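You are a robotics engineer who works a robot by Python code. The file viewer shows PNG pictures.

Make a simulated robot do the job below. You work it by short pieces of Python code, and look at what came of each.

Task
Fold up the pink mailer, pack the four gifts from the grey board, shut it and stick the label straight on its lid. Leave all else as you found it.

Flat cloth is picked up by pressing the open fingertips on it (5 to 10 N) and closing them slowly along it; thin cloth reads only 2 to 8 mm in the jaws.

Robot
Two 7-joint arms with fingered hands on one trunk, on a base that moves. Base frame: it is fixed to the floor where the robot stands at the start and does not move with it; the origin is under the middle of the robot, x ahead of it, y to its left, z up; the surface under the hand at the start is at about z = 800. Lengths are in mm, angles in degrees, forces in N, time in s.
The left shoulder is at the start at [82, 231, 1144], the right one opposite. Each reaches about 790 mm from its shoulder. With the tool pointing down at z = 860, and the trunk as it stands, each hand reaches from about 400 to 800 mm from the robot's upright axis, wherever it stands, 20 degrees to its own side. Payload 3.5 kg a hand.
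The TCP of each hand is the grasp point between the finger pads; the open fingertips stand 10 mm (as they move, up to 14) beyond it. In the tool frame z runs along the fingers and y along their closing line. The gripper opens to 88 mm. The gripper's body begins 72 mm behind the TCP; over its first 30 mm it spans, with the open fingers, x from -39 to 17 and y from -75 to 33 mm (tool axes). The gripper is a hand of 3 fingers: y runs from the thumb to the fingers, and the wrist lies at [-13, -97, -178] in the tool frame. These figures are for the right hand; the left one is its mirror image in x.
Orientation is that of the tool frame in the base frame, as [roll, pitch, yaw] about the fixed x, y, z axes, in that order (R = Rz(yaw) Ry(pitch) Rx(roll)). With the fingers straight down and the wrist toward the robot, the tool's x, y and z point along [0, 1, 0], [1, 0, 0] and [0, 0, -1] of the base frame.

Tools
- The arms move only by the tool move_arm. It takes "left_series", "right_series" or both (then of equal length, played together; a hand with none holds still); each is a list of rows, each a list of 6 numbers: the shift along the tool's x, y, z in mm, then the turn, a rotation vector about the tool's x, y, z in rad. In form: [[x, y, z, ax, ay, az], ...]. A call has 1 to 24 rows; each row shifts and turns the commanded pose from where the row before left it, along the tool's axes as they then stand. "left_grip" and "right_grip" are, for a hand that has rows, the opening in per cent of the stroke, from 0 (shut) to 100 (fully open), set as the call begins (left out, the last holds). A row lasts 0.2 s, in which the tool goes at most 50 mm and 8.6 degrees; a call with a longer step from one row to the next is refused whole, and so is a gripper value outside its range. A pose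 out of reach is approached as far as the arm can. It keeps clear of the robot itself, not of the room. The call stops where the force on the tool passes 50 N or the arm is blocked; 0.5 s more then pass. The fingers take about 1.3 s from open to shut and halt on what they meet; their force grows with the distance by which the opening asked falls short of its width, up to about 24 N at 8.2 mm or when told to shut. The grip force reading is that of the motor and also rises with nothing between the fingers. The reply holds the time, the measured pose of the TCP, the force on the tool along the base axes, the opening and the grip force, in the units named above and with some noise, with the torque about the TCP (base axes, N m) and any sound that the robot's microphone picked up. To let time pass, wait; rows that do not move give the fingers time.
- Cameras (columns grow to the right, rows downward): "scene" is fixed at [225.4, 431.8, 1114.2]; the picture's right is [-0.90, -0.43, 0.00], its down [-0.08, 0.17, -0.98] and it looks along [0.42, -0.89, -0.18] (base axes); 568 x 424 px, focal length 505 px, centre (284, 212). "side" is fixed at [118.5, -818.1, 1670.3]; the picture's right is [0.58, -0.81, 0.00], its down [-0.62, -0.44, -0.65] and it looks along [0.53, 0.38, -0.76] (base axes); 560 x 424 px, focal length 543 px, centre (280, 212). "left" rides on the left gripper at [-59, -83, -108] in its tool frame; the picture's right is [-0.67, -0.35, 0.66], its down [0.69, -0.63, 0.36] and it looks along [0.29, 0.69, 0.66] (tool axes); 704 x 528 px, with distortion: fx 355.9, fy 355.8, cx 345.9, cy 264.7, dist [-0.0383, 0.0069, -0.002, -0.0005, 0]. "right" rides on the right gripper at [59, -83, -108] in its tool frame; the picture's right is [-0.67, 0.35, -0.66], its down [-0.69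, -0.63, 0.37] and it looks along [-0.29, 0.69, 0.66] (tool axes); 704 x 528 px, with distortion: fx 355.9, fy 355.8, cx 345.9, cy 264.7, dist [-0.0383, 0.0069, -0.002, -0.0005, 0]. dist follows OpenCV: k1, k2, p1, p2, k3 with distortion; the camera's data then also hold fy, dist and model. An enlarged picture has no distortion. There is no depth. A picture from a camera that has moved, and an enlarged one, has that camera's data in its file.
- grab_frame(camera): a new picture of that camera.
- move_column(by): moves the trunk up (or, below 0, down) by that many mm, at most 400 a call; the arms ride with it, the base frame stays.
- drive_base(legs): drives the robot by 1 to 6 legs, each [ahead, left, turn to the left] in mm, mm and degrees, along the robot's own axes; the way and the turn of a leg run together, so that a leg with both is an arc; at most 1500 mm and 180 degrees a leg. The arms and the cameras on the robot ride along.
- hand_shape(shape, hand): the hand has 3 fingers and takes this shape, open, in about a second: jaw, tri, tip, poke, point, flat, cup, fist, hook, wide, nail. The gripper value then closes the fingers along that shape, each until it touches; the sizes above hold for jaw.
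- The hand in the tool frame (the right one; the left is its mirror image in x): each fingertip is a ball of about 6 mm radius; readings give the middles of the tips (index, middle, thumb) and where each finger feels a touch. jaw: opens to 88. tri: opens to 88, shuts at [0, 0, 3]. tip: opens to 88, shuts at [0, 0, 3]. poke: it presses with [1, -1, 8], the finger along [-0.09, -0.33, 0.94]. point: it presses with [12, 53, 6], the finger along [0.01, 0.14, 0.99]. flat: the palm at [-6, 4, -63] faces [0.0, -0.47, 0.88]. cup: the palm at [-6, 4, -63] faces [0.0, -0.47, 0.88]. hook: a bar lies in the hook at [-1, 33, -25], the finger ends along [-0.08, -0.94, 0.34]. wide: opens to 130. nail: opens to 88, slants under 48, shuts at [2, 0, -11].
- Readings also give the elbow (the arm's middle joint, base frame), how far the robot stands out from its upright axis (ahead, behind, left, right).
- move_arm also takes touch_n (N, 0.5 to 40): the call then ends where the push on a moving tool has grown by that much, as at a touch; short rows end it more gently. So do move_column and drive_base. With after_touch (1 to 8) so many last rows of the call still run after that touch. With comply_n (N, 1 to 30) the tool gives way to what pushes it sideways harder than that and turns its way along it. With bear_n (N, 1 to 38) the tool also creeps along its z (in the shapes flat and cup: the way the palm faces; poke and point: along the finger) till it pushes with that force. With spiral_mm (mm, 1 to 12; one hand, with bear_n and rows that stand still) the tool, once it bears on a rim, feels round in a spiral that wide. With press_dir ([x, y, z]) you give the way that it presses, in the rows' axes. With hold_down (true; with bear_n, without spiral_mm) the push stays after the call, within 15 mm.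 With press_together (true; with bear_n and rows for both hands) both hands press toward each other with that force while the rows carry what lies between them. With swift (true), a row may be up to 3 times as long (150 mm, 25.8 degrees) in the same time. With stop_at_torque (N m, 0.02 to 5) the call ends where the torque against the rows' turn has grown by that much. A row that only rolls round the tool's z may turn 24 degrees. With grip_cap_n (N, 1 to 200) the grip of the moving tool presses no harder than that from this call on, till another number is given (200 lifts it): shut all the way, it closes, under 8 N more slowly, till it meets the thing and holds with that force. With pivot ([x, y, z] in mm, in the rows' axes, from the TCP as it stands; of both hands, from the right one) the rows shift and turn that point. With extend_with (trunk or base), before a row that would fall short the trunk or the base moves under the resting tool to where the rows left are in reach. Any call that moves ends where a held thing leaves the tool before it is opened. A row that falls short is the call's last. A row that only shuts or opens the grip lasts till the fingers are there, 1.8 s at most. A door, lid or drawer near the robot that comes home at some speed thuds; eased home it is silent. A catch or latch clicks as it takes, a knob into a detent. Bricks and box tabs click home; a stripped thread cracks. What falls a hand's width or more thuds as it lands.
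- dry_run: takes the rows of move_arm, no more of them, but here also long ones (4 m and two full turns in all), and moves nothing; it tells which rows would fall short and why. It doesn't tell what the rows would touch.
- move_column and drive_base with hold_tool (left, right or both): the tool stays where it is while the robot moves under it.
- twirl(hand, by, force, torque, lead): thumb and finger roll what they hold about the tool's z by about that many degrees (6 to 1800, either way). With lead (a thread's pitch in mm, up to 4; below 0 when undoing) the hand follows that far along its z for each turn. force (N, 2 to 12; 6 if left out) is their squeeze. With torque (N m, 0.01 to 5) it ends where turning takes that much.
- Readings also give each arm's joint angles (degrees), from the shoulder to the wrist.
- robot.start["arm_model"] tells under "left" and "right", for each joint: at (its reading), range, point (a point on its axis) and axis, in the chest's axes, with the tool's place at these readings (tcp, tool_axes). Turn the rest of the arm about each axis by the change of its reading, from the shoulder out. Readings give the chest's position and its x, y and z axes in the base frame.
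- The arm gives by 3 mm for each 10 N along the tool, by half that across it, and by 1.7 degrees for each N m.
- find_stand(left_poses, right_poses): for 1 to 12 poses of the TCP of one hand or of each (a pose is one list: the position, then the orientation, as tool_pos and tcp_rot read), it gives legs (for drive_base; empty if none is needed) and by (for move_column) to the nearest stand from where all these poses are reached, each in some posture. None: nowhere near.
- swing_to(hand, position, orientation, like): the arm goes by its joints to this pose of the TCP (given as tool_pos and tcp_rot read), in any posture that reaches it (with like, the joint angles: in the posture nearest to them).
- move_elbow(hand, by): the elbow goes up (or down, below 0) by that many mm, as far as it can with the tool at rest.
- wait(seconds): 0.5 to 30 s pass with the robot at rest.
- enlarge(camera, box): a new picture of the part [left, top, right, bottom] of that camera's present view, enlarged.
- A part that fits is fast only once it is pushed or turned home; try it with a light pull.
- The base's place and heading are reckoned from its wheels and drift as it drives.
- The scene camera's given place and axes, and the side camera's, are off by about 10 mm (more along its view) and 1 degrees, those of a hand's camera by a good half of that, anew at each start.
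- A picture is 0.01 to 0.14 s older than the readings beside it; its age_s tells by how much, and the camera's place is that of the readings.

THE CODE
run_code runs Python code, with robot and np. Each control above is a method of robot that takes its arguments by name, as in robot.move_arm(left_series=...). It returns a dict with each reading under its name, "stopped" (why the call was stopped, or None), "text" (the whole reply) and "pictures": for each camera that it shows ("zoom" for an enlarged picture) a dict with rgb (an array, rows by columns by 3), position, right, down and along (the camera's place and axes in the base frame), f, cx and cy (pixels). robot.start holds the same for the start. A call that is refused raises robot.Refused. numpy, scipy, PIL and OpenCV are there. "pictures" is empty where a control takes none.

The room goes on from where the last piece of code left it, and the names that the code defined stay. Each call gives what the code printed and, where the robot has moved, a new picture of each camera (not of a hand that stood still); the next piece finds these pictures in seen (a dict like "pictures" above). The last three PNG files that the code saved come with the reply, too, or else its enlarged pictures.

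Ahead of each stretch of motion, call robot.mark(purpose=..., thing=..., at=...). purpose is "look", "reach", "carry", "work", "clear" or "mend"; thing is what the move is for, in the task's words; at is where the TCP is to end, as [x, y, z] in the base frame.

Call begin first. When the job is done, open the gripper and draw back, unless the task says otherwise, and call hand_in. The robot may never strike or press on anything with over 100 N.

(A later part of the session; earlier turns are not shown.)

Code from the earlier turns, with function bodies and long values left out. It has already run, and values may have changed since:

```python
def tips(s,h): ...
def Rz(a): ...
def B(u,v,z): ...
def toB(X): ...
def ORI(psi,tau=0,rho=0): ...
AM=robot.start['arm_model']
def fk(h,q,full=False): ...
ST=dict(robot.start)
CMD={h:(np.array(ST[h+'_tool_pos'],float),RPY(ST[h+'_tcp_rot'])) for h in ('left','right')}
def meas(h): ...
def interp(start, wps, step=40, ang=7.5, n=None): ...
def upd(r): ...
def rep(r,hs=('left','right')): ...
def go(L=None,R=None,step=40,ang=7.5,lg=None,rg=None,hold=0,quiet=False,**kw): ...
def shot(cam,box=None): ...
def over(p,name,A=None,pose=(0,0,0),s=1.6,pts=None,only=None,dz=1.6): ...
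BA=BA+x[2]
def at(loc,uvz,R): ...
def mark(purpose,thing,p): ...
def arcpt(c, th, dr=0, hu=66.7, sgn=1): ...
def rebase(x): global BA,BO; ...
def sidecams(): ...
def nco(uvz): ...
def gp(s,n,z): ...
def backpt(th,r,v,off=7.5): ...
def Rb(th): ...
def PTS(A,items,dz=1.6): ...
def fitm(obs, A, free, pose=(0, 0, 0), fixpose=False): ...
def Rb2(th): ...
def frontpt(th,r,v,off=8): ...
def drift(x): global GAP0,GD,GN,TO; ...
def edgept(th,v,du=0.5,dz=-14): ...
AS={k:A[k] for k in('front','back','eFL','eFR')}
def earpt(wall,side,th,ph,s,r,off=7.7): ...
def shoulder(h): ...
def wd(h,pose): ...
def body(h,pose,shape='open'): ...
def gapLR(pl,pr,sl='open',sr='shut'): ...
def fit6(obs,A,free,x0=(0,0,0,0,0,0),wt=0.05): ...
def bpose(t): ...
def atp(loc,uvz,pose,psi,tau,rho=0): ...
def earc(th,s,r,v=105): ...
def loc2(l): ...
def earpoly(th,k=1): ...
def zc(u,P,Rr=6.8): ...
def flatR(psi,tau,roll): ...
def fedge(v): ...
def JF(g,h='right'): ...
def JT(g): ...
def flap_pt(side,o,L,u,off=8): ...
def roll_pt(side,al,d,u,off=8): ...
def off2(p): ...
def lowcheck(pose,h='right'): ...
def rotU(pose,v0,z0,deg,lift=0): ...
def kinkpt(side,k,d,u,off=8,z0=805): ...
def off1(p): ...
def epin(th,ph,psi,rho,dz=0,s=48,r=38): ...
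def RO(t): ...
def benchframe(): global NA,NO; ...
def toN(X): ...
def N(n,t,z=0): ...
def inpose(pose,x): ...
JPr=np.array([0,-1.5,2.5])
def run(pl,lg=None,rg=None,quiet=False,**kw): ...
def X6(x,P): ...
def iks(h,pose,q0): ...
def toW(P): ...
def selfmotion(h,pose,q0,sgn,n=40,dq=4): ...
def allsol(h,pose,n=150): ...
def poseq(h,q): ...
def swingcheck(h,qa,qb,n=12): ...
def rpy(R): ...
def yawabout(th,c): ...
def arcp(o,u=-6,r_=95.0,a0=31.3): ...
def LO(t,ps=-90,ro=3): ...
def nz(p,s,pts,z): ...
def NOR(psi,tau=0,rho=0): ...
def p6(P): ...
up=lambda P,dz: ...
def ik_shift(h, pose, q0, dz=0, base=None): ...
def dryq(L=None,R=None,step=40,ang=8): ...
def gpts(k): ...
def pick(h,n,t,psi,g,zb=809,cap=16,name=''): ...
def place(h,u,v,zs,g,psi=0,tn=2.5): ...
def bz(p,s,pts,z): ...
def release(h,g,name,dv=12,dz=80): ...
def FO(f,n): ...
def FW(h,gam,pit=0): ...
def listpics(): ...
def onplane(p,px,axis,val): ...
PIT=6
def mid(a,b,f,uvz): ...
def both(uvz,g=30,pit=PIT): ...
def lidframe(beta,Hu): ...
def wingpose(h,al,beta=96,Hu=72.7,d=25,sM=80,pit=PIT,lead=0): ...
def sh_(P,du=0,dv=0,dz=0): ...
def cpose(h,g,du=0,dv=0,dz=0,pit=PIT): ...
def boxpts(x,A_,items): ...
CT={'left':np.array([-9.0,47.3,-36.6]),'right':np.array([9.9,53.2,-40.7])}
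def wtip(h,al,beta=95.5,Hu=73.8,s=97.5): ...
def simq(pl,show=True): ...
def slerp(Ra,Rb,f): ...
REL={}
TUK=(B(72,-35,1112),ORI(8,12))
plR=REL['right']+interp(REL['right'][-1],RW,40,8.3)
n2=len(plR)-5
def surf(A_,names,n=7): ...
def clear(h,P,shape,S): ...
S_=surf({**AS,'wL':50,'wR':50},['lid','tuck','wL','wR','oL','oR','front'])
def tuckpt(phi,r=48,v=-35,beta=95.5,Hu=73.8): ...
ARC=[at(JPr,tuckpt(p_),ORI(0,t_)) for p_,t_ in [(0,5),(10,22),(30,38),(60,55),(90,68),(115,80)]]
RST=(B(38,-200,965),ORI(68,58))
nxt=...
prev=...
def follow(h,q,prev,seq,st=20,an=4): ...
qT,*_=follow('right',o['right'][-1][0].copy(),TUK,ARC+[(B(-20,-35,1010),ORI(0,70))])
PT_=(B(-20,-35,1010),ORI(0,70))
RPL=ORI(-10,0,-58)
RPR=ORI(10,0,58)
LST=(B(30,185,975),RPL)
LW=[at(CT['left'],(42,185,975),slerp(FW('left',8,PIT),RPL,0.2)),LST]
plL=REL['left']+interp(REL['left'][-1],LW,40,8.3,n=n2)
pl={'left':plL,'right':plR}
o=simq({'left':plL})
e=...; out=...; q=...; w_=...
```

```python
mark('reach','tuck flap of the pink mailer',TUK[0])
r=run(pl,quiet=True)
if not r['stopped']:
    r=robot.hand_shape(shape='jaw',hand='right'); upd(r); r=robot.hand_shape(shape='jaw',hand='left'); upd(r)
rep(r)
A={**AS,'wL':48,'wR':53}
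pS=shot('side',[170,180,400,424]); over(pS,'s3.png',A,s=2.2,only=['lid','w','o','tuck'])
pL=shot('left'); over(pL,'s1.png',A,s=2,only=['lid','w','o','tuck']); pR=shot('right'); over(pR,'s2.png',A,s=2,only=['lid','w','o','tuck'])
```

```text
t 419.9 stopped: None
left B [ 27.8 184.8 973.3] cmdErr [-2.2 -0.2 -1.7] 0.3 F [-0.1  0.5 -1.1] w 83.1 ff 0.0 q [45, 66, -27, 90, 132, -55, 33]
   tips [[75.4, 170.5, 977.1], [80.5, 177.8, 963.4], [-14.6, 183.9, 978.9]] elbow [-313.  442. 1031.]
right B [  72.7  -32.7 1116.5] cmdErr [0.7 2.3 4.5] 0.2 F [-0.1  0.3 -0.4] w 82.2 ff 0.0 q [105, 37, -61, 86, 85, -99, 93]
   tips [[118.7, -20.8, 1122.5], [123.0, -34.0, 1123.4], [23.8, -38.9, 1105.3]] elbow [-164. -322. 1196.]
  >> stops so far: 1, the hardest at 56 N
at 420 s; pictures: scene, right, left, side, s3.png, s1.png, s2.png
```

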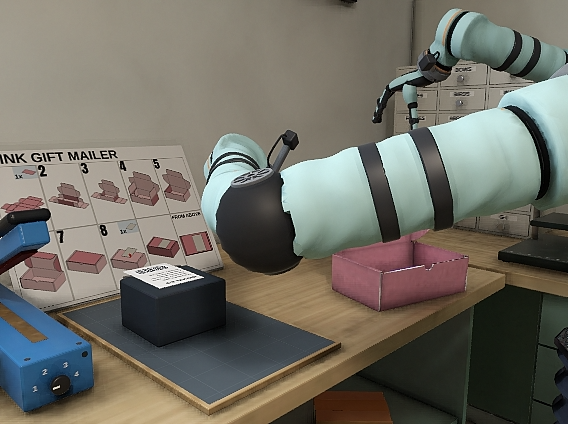

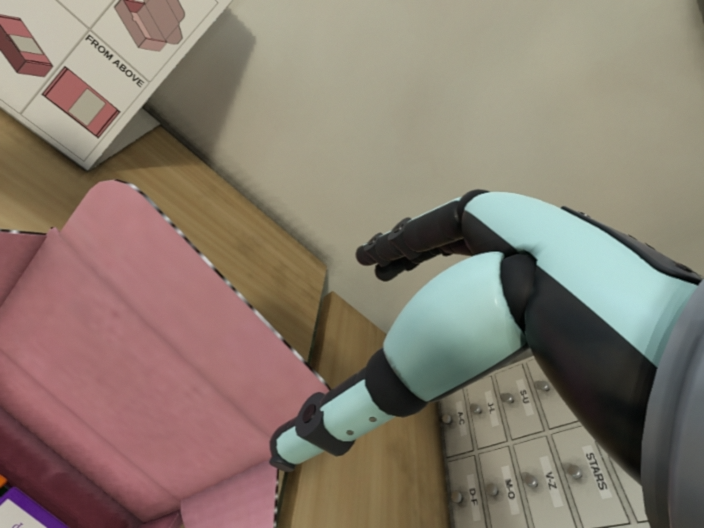

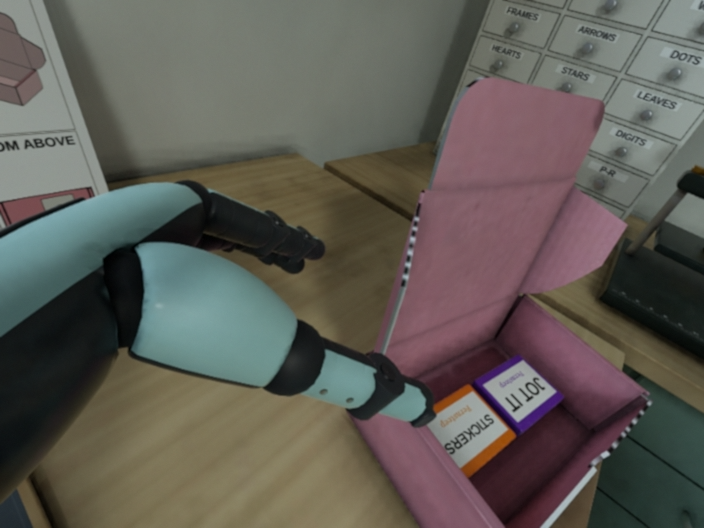

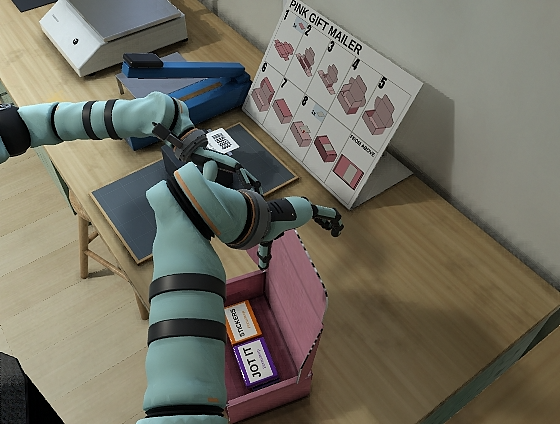

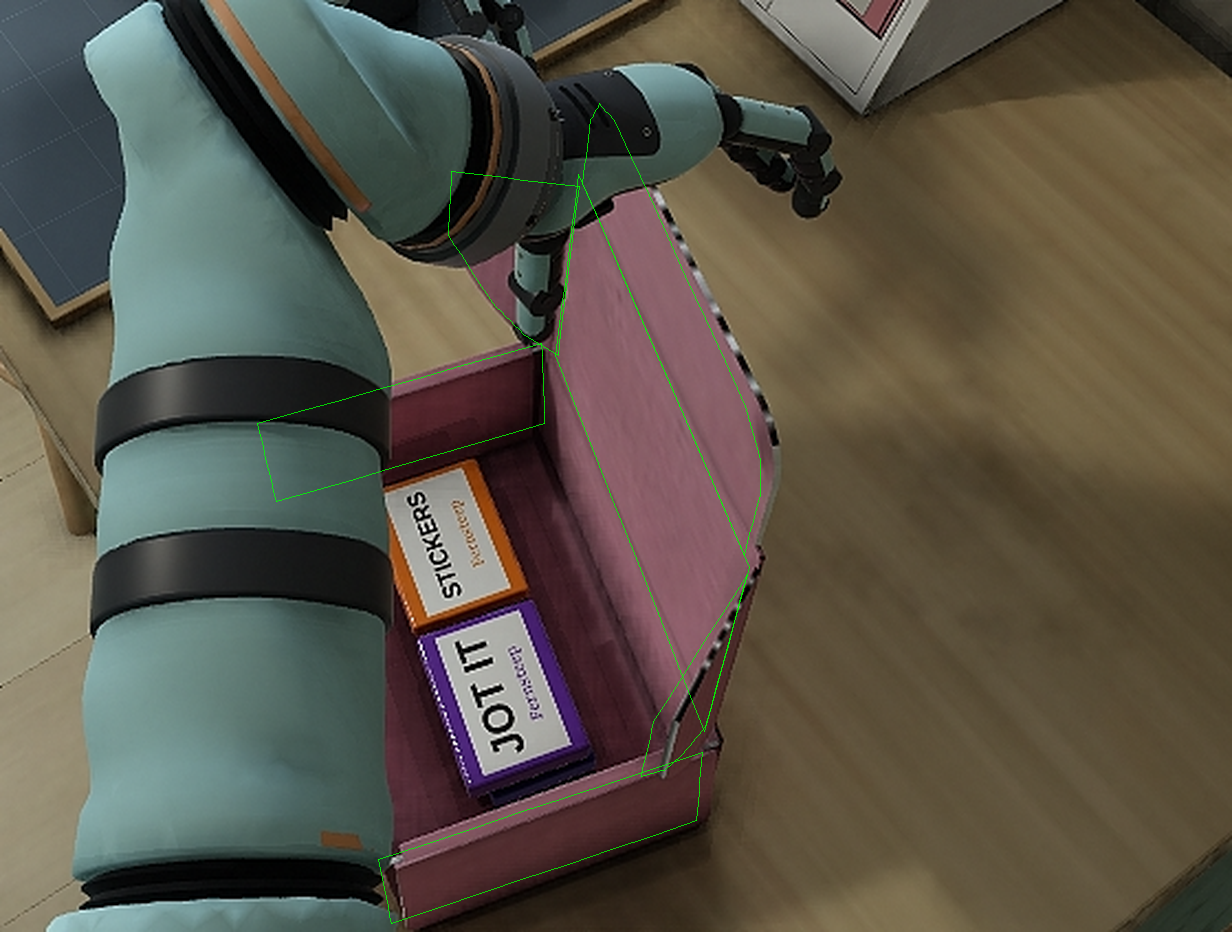

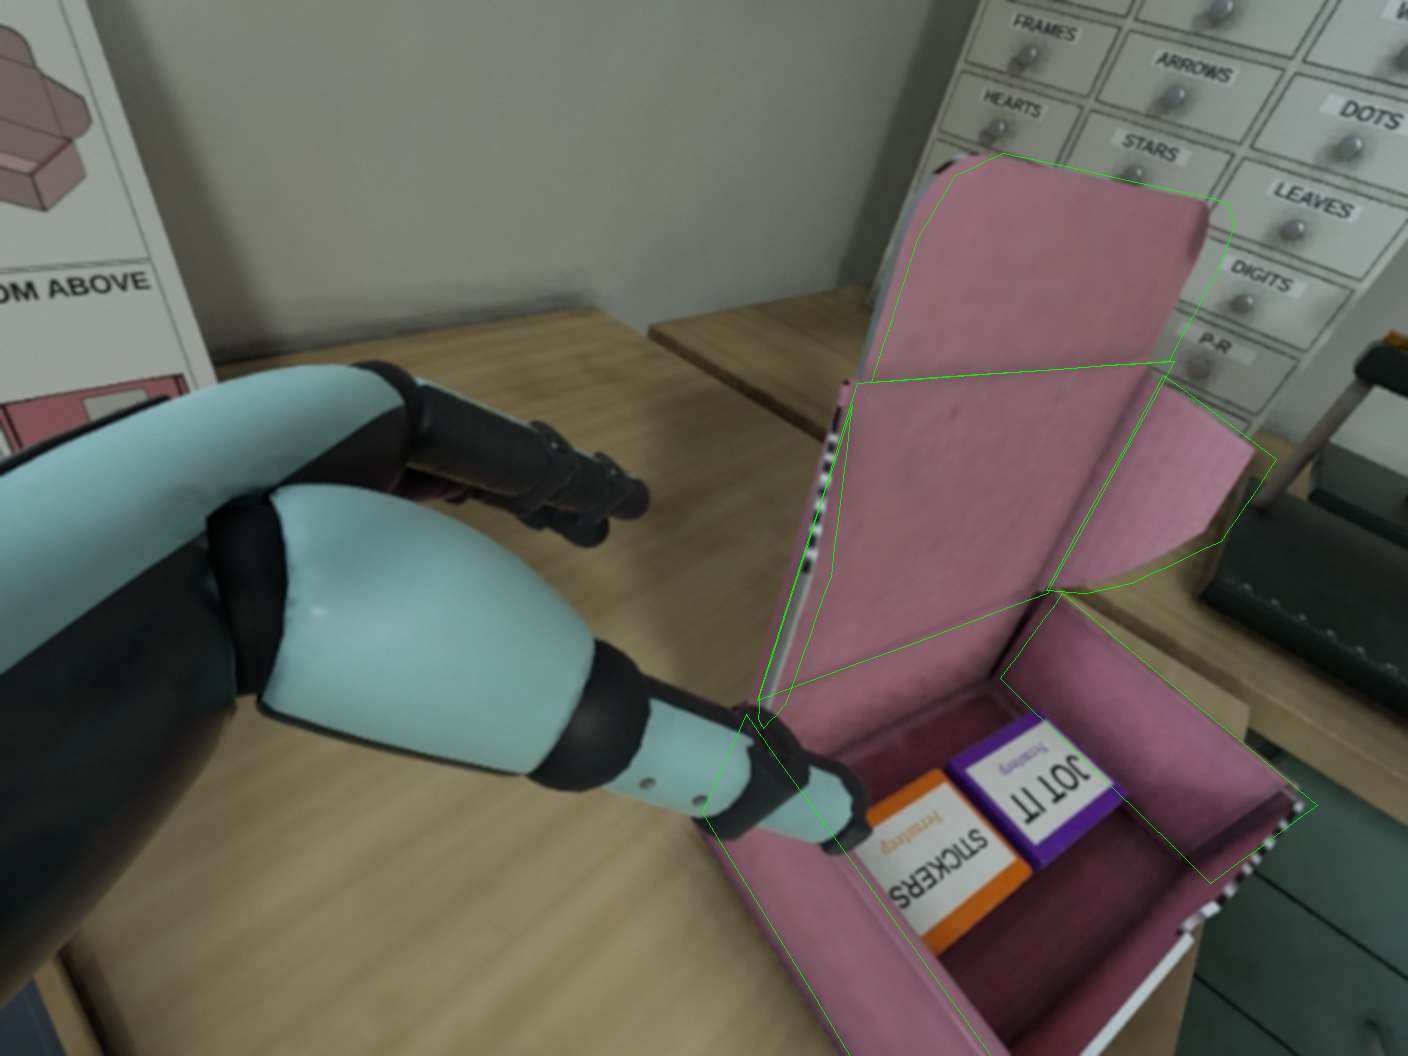

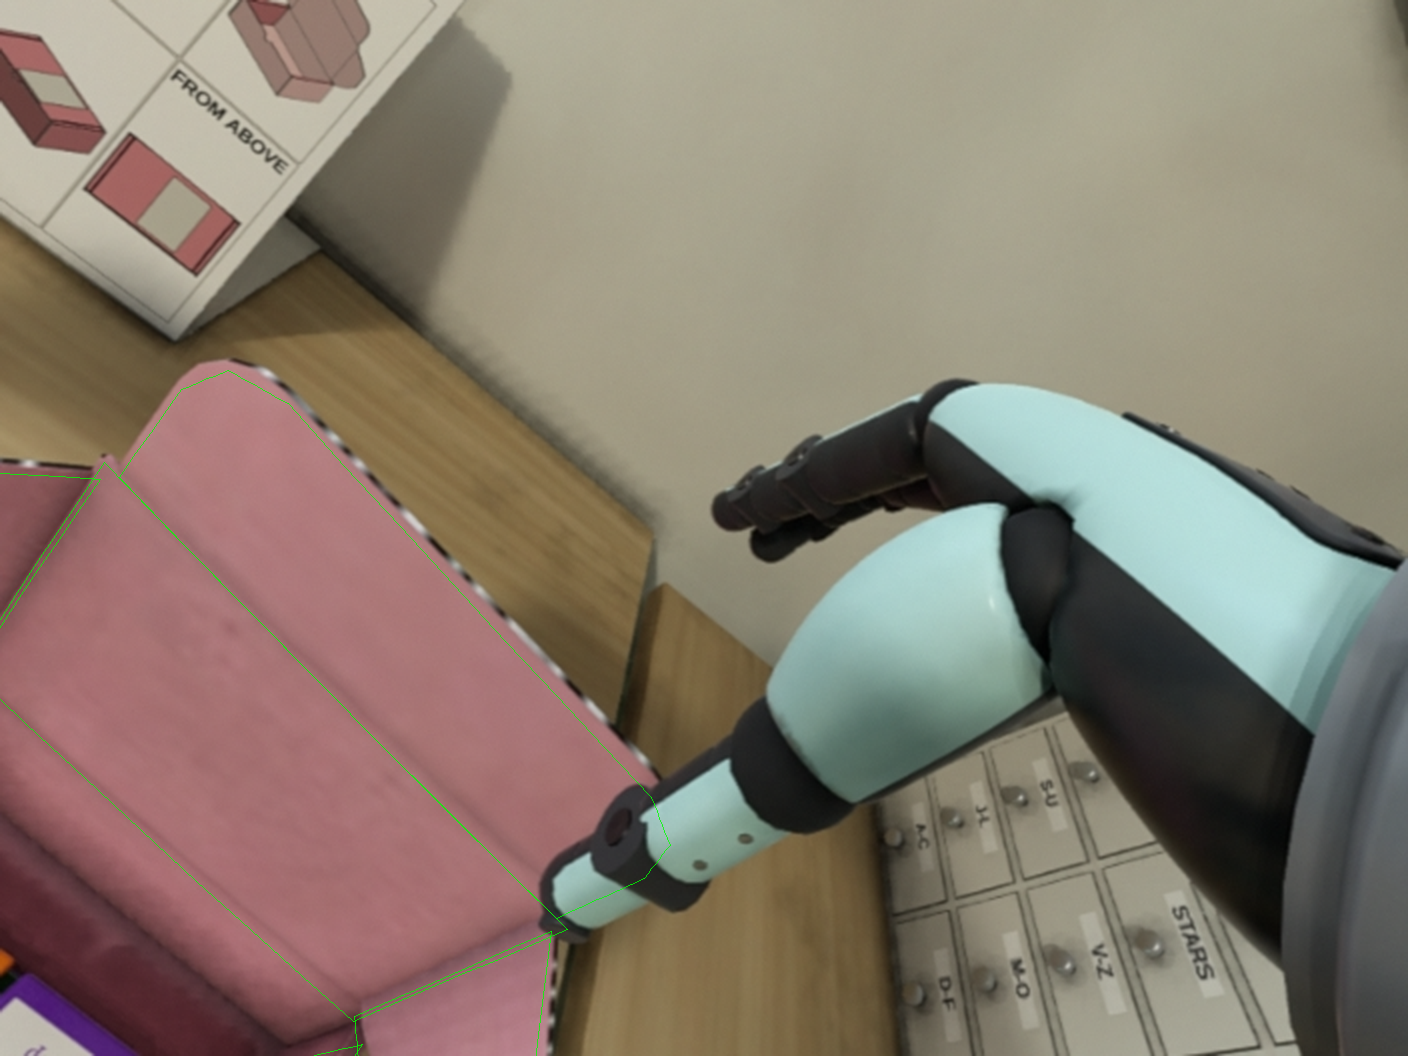

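```python
obs=[(pL,2,[(('lid',265,98),(849,383)),(('lid',265,-98),(1151,364)),(('wR',236.7,-157),(1254,452)),(('wR',192.6,-157),(1206,530)),(('lid',137,-98),(1043,588)),(('wL',236.7,157,0),(808,572)),(('oR',68,-177.3),(1060,593))]),
     (pR,2,[(('lid',265,98),(103,457)),(('lid',137,-98),(352,1012)),(('tuck',328,70),(230,362))]),
     (pS,2.2,[(('wR',236.7,-157,0),(676,722)),(('wR',192.6,-157,0),(665,777)),(('oR',68,-177.3,-1),(719,752)),(('lid',265,-98,0),(762,556)),(('oR',-68,-177.3,-1),(392,868))])]
x,A2=fit6(obs,A,['lid','wL','wR'],wt=1.0)
over(pL,'s1.png',A2,pose=x[:3],s=2,only=['lid','w','o','tuck']); over(pR,'s2.png',A2,pose=x[:3],s=2,only=['lid','w','o','tuck'])
```

```text
pose [-0.08, 1.13, 1.5, 0.18, 0.33, -0.57] {'lid': -0.6, 'wL': 44.7, 'wR': 49.2} res [0.8, 3.6, 2.2, 1.3, 1.9, 0.5, 3.6, 1.4, 1.5, 16.6, 2.2, 0.2, 3.8, 1.3, 1.3]
at 420 s; pictures: s1.png, s2.png
```

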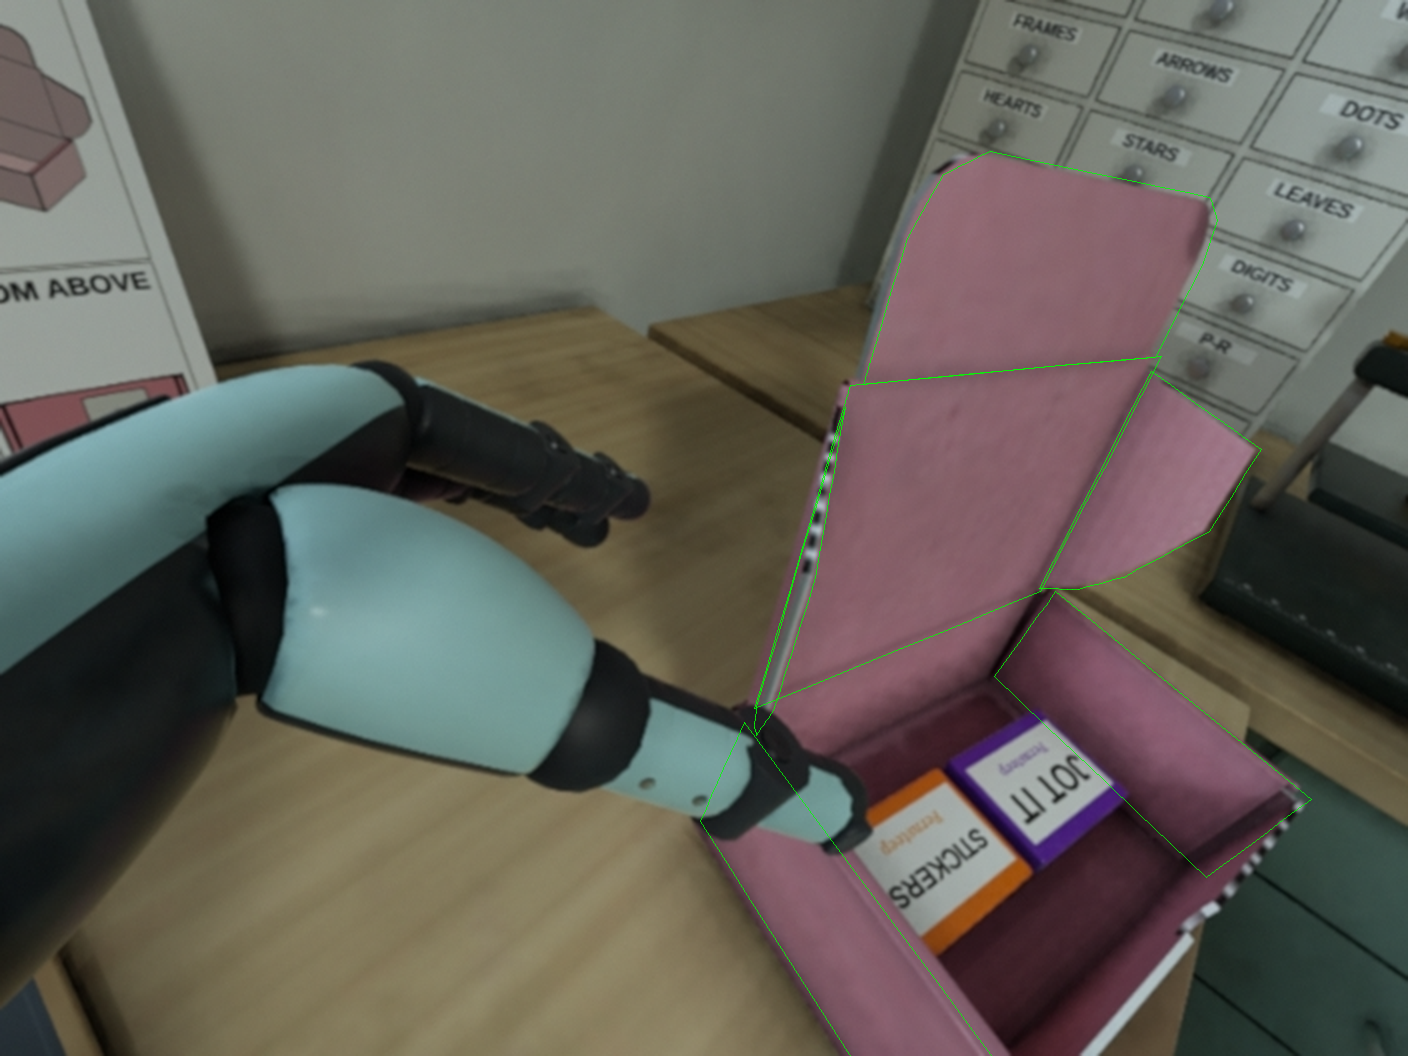

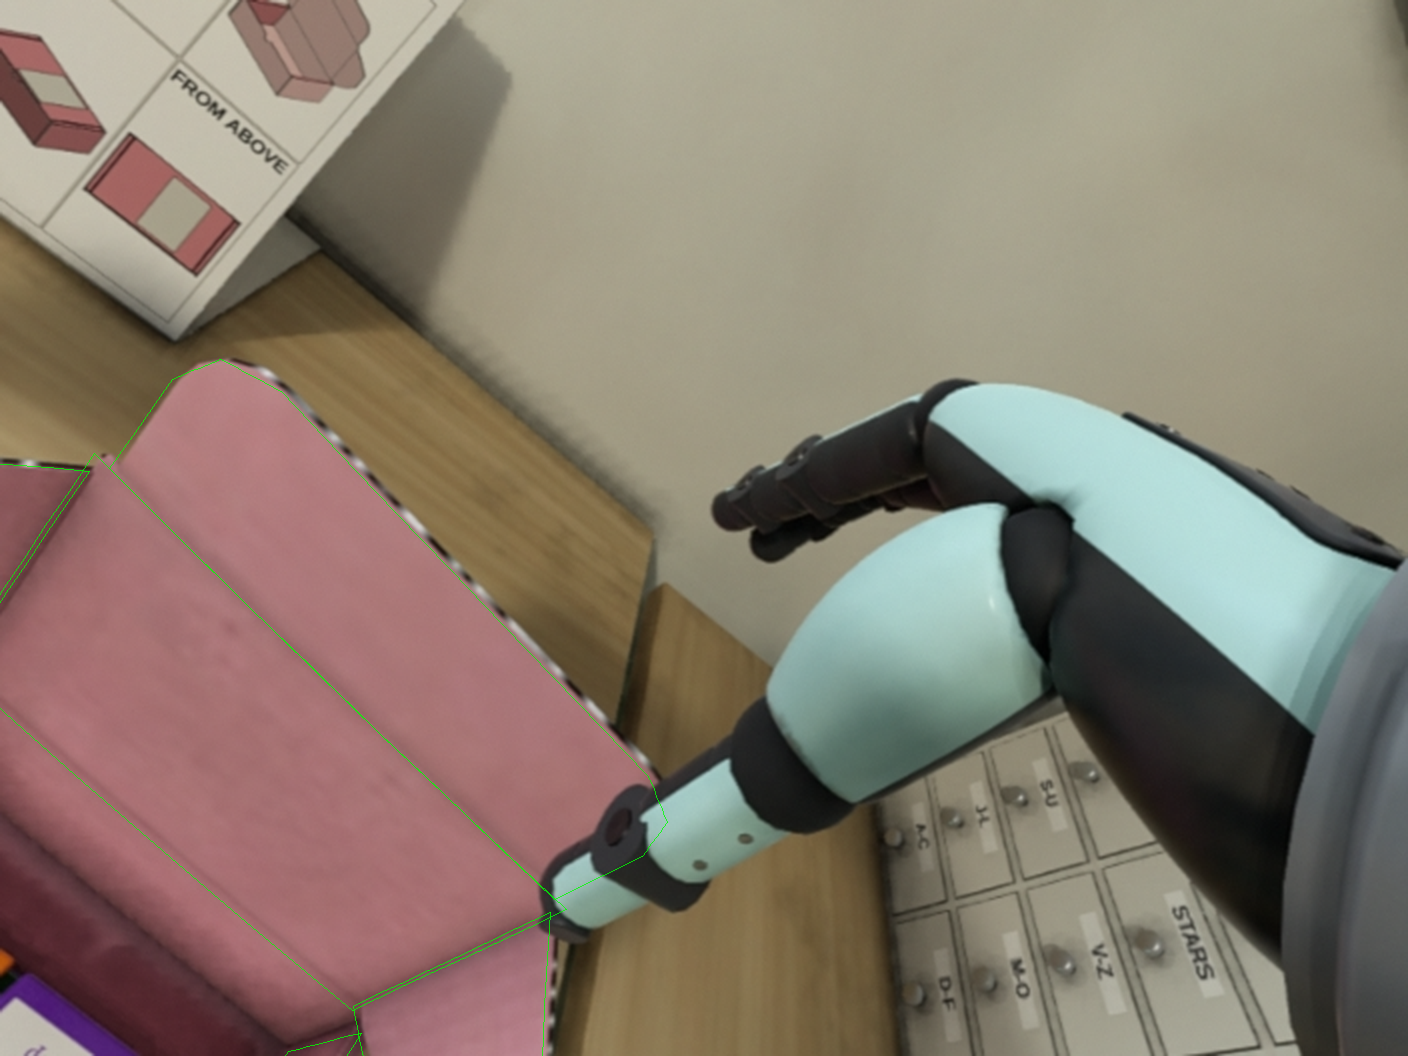

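```python
rebase(x[:3]); AS.update({'lid':-0.6,'wL':44.7,'wR':49.2}); BET=96.8
def tk(phi,tau,r=47,v=-25,err=np.zeros(3)):
    P=at(JPr,tuckpt(phi,r,v,BET,74.0),ORI(0,tau)); return (P[0]-err,P[1])
err=meas('right')[0]-CMD['right'][0]; print(err)
G=tk(0,4,err=err*0.8); up_=tk(0,5,r=80,err=err*0.8)
mark('reach','tuck flap of the pink mailer',G[0])
r=go(R=[up_,G],step=14,rg=35)
pL=shot('left',[380,20,704,260]); over(pL,'s1.png',AS,s=1.5,only=['lid','tuck'],pts=tips(ST,'right'))
```

```text
[1.9 1.4 4.5]
t 422.4 stopped: None
right B [  95.7  -25.1 1049. ] cmdErr [0.1 1.7 4.4] 0.3 F [-0.4 -0.1 -0.8] w 32.0 ff 0.0 q [102, 29, -64, 73, 85, -99, 94]
   tips [[116.7, -19.9, 1047.3], [116.1, -33.8, 1047.1], [73.1, -24.8, 1045.1]] elbow [-165. -282. 1170.]
  >> right joints allow a turn about the tool's z of: [60.0, -90.0]
  >> stops so far: 1, the hardest at 56 N
at 422 s; pictures: scene, right, left, side, s1.png
```

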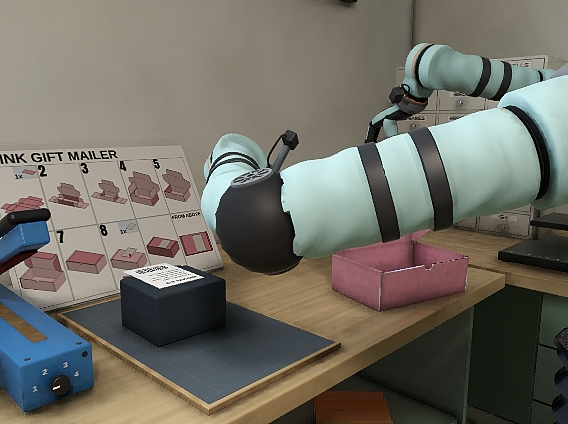

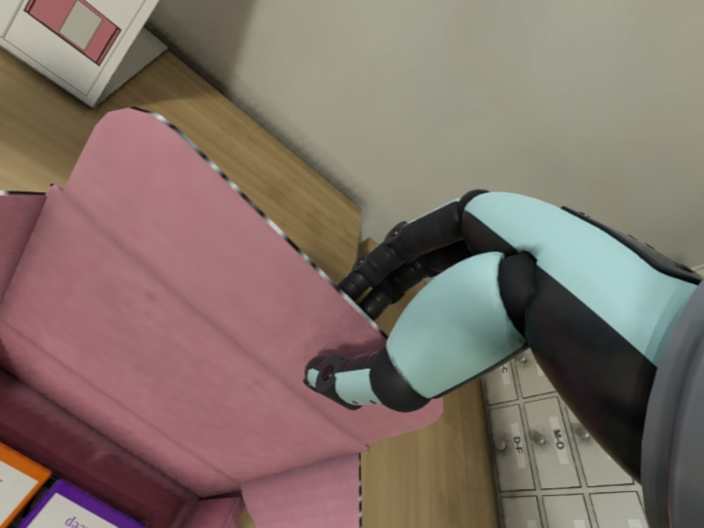

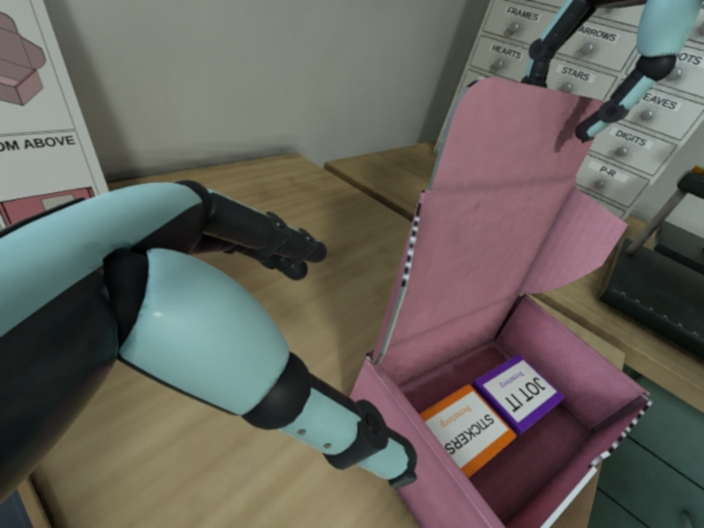

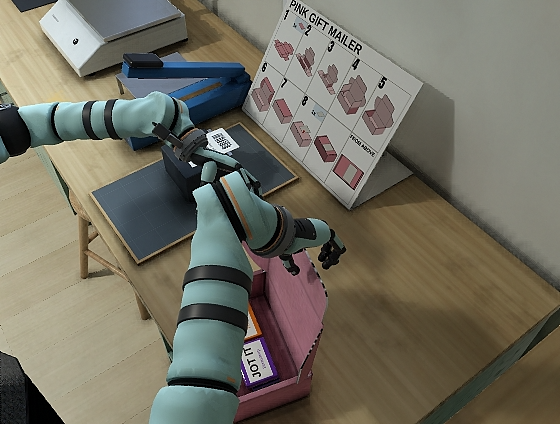

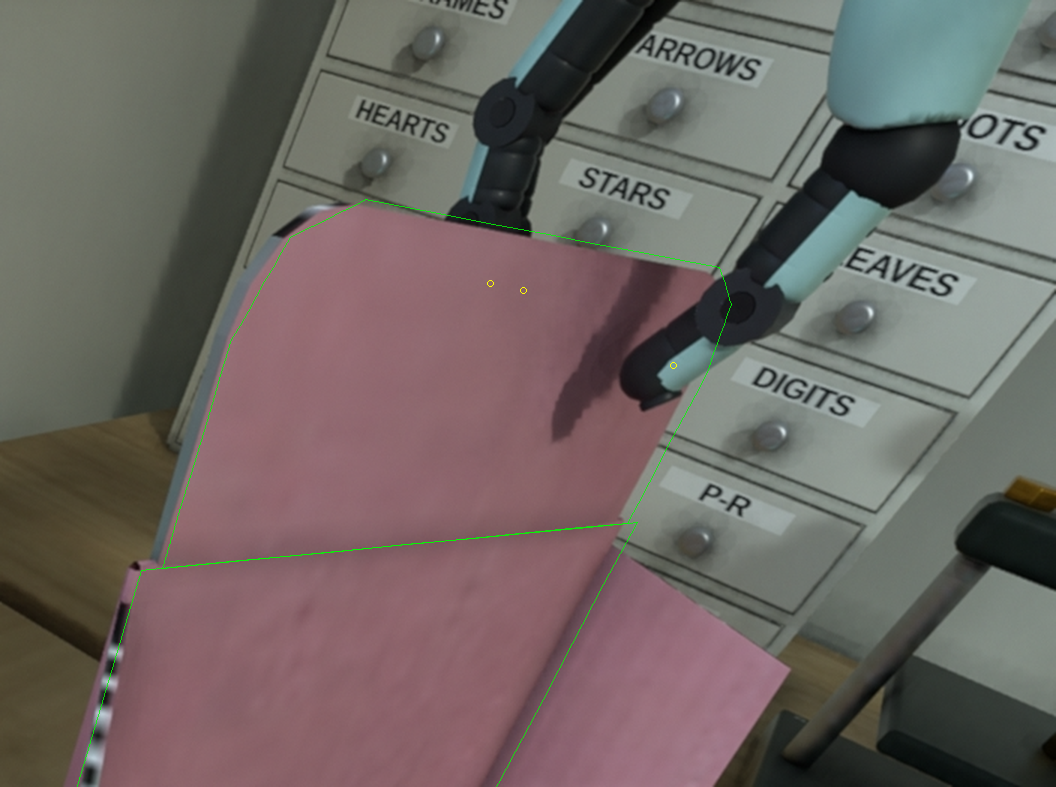

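```python
r=go(R=[sh_(CMD['right'],-1,0,-0.5)],rg=0,hold=3)
```

```text
t 423.7 stopped: None
right B [  94.3  -25.4 1046.6] cmdErr [-0.3  1.4  2.5] 0.3 F [ 0.5 -0.4 -1.1] w 10.0 ff 0.1 q [102, 29, -64, 74, 85, -99, 94]
   tips [[104.1, -20.2, 1044.6], [103.3, -34.3, 1043.9], [82.5, -25.2, 1043.9]] elbow [-165. -281. 1167.]
  >> right joints allow a turn about the tool's z of: [60.0, -90.0]
  >> stops so far: 1, the hardest at 56 N
at 424 s; pictures: scene, right, side
```

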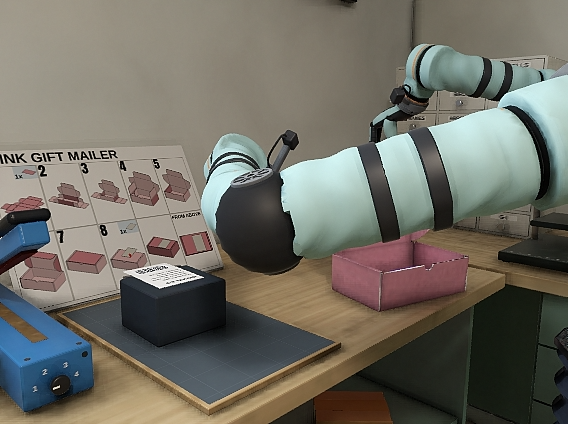

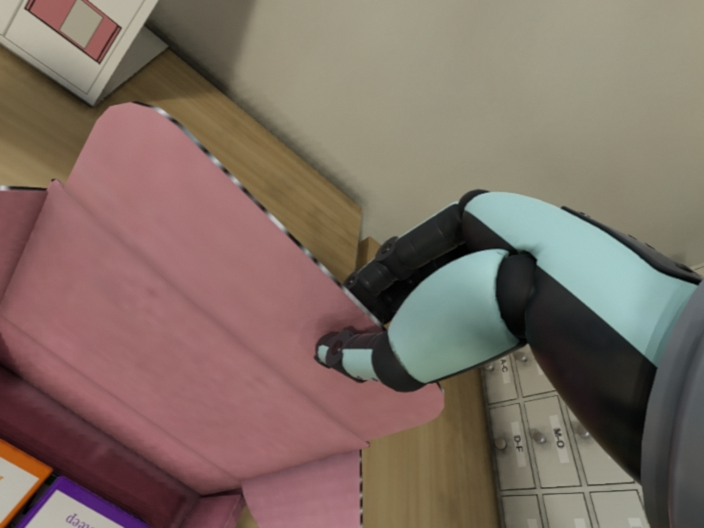

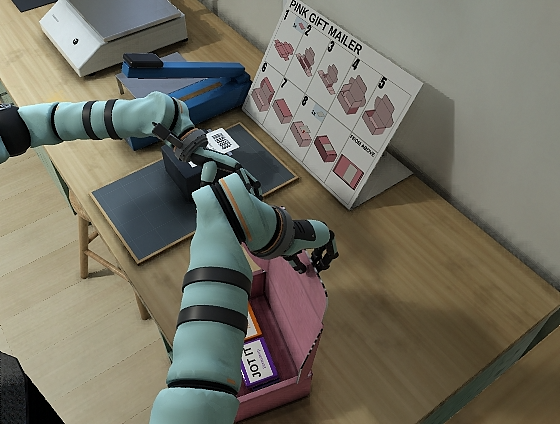

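```python
err=meas('right')[0]-CMD['right'][0]; e0=Rz(BA)@[1.2,1.4,2.5]
sq=[(2,11),(6,18.5),(12,26),(20,33),(30,40),(40,46),(50,52),(60,57),(70,62),(80,66),(90,70),(100,74)]
W=[tk(p_,t_,r=45.5,err=e0) for p_,t_ in sq]
print(toB(CMD['right'][0]),toB(W[0][0]))
mark('work','tuck flap of the pink mailer',W[-1][0])
r=run({'right':[CMD['right']]*4+W+[W[-1]]*2},rg=0)
pL=shot('left'); over(pL,'s1.png',{**AS,'tuck':100},s=1.6,only=['lid','tuck','o'])
```

```text
[  94.6  -26.8 1044.1] [  92.9  -26.4 1044.5]
t 427.7 stopped: None
right B [  40.6  -26.  1002. ] cmdErr [-0.1  0.4  6. ] 0.9 F [ 1.  -3.2  6.9] w 0.0 ff 24.1 q [82, 28, -90, 101, 3, -121, 147]
   tips [[44.7, -20.8, 1005.2], [44.9, -32.8, 1005.5], [41.1, -24.8, 996.0]] elbow [-177. -310. 1050.]
  >> right_touch: [[5.0, 0.3, 4.2], [-5.4, 2.1, 6.3], [1.0, -2.8, 1.0]]
  >> right joints allow a turn about the tool's z of: [70.0, -140.0]
  >> stops so far: 1, the hardest at 56 N
at 428 s; pictures: scene, right, side, s1.png
```

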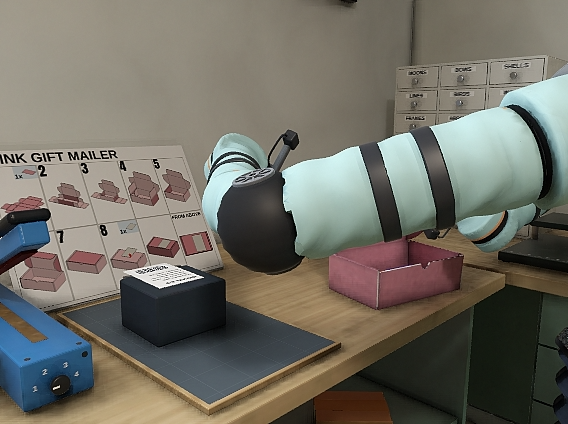

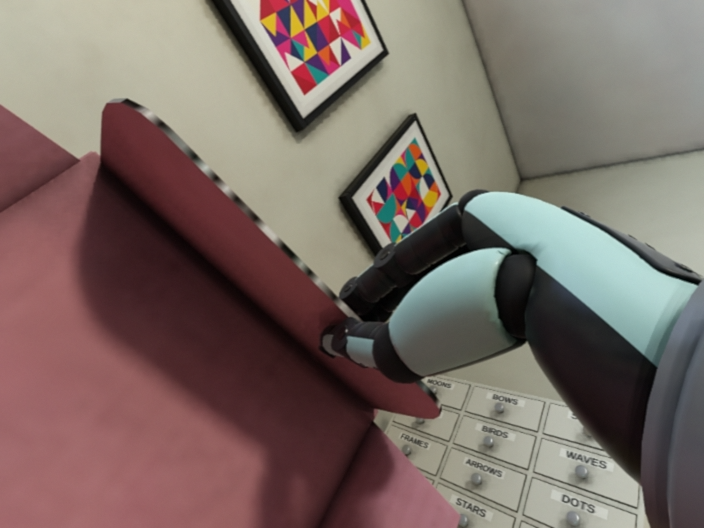

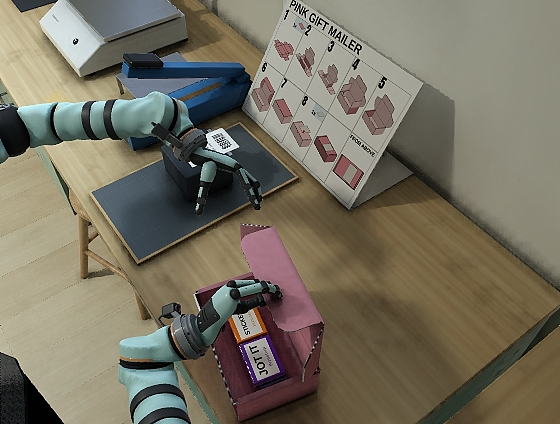

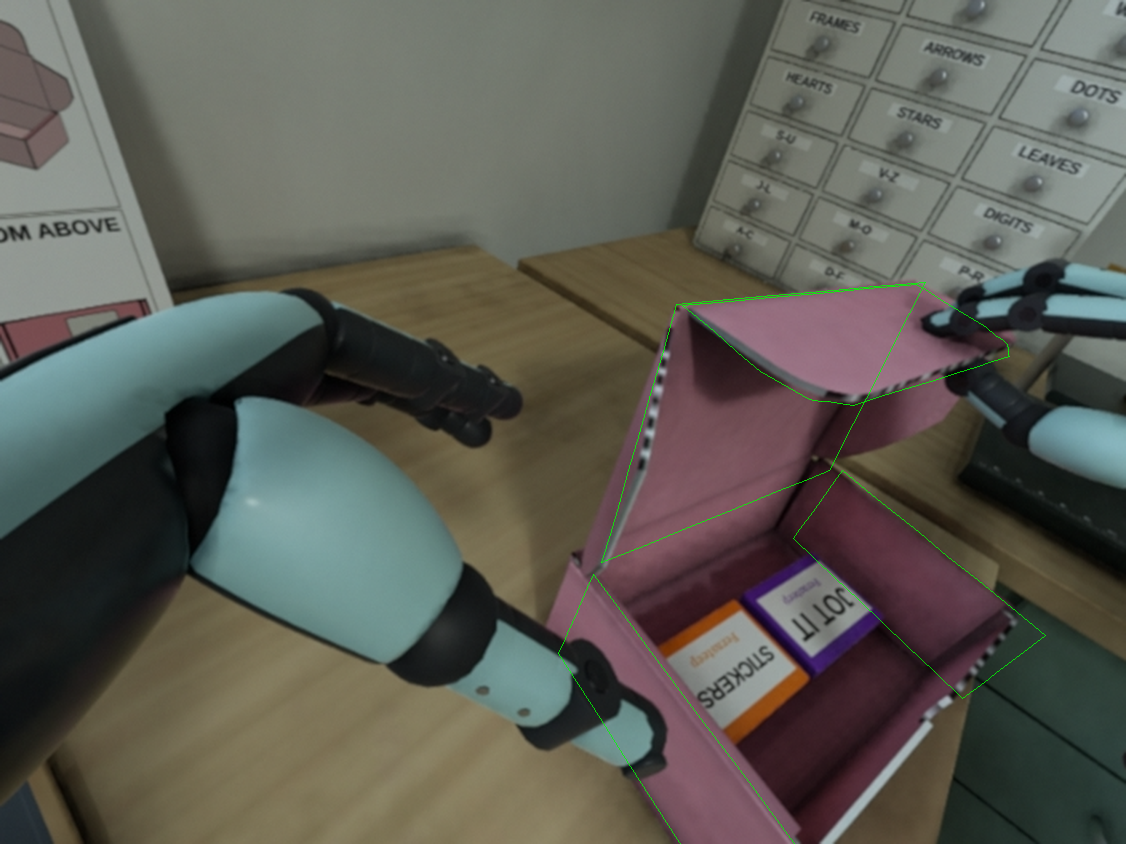

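```python
sq=[(108,78),(116,82),(123,85),(123,85),(112,80),(99,75),(86,68),(74,61),(64,55)]
W=[tk(p_,t_,r=45.5,err=e0*[1,1,1.4]) for p_,t_ in sq]
S_=surf(AS,['oL','oR','front']); print([clear('right',P,'shut',S_) for P in W[:3]])
r=run({'right':list(W)},dry=True)
if 'every row' in r['text']:
    mark('work','tuck flap of the pink mailer',W[2][0])
    r=run({'right':W+[W[-1]]})
    pL=shot('left'); over(pL,'s1.png',{**AS,'tuck':64},s=1.6,only=['lid','tuck','o'])
```

```text
[(np.float64(33.0), 0), (np.float64(17.0), 0), (np.float64(6.0), 0)]
9 every row is in reach
right fingertips at the last pose, as now bent (base frame): [[463.0, -578.0, 1026.0], [457.0, -588.0, 1027.0], [456.0, -578.0, 1019.0]]
t 430.2 stopped: None
right B [  49.8  -23.2 1025.1] cmdErr [1.1 3.2 2.4] 0.2 F [1.  1.3 2.3] w 0.0 ff 23.9 q [85, 32, -78, 108, 23, -112, 131]
   tips [[54.5, -18.3, 1025.1], [53.9, -33.5, 1025.8], [47.5, -22.2, 1017.6]] elbow [-172. -324. 1078.]
  >> right_touch: [[4.4, -0.6, 3.4], [-10.8, -0.1, 3.6], [0.8, -3.0, 1.6]]
  >> right joints allow a turn about the tool's z of: [80.0, -180.0]
  >> stops so far: 1, the hardest at 56 N
at 430 s; pictures: scene, right, side, s1.png
```

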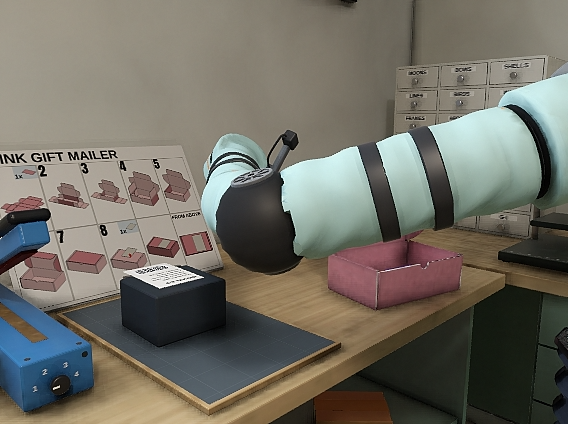

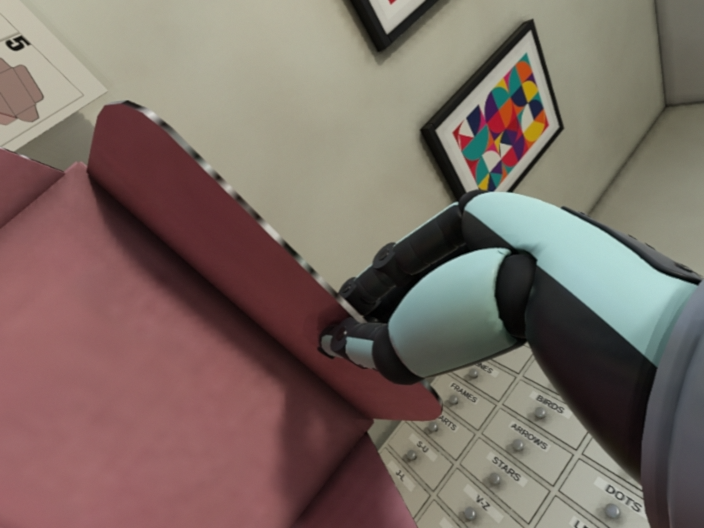

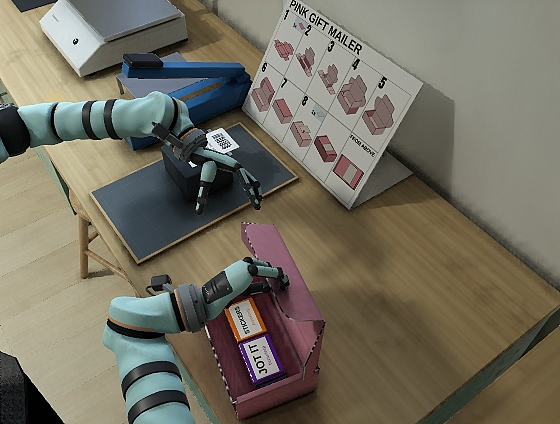

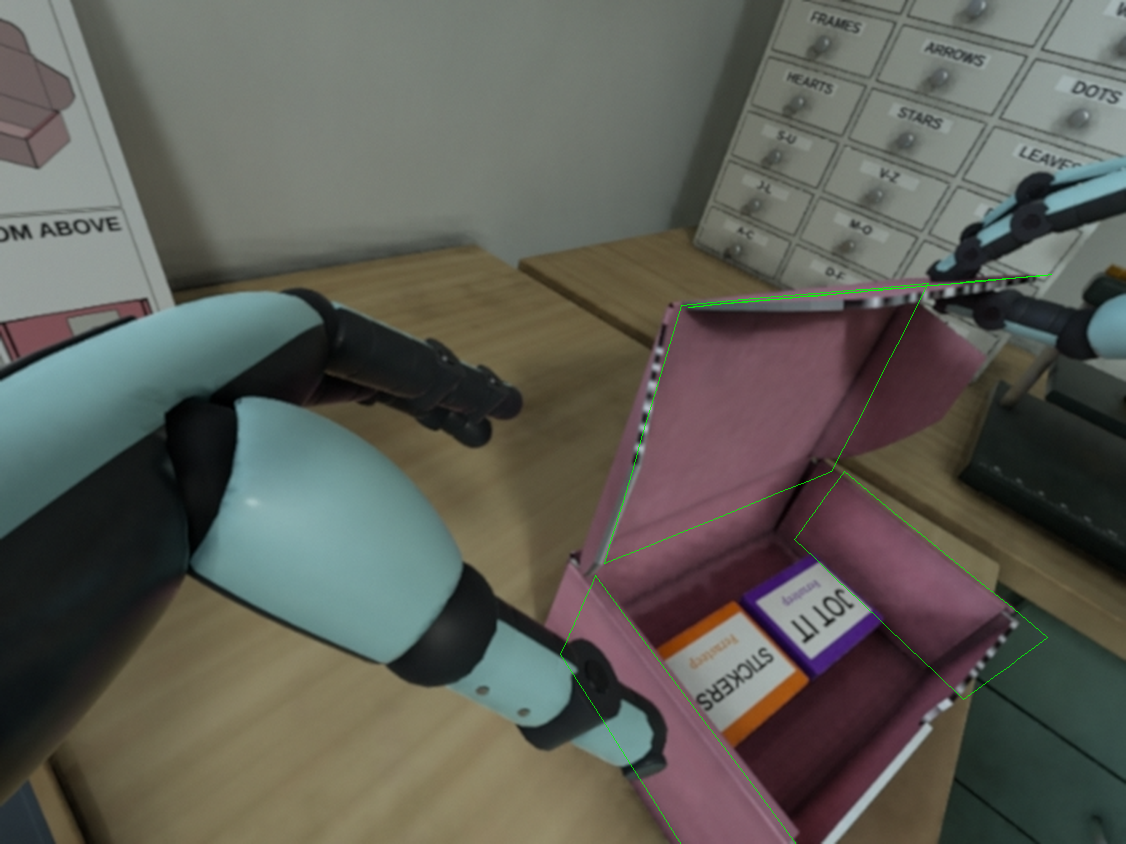

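```python
p0,Rc=CMD['right']; zt_=Rc[:,2]
W1=[(p0,Rc),(p0,Rc),(p0-zt_*2,Rc),(p0-zt_*10,Rc),(p0-zt_*24,Rc),(p0-zt_*42+Rz(BA)@[0,-6,0],Rc)]
RST=(B(38,-182,972),RPR)
W2=[(B(-2,-105,1040),slerp(Rc,RPR,0.42)),(B(12,-170,1005),slerp(Rc,RPR,0.8)),RST]
pl2=interp(W1[-1],W2,35,8)
S_=surf({**AS,'tuck':58},['lid','tuck','wL','wR','oL','oR','front'])+[10,0,0]
print(len(pl2),[clear('right',P,'shut',S_)[0] for P in pl2])
o=simq({'right':W1+pl2}); r=run({'right':W1+pl2},dry=True)
```

```text
12 [np.float64(22.0), np.float64(25.0), np.float64(29.0), np.float64(36.0), np.float64(44.0), np.float64(48.0), np.float64(49.0), np.float64(43.0), np.float64(43.0), np.float64(35.0), np.float64(31.0), np.float64(31.0)]
right 0 [  85.   32.  -78.  107.   23. -112.  132.] 0.1 elbowN [ 330. -616. 1078.]
right 3 [  85.   32.  -77.  109.   24. -114.  131.] 0.2 elbowN [ 330. -617. 1077.]
right 6 [  82.   39.  -71.  121.   30. -114.  131.] 0.0 elbowN [ 312. -647. 1081.]
right 9 [ 80.  57. -66. 128.  37. -87. 129.] 0.0 elbowN [ 254. -716. 1111.]
right 12 [ 76.  72. -64. 123.  43. -47. 116.] 0.1 elbowN [ 184. -758. 1132.]
right 15 [ 87.  77. -86. 107. 105. -10.  52.] 0.2 elbowN [ 175. -759. 1169.]
right 17 [ 67.  69. -61.  92. 137. -30.  26.] 0.1 elbowN [ 184. -756. 1094.]
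18 every row is in reach
right fingertips at the last pose, as now bent (base frame): [[363.0, -697.0, 977.0], [359.0, -705.0, 965.0], [352.0, -695.0, 974.0]]
at 430 s; pictures: scene, side
```

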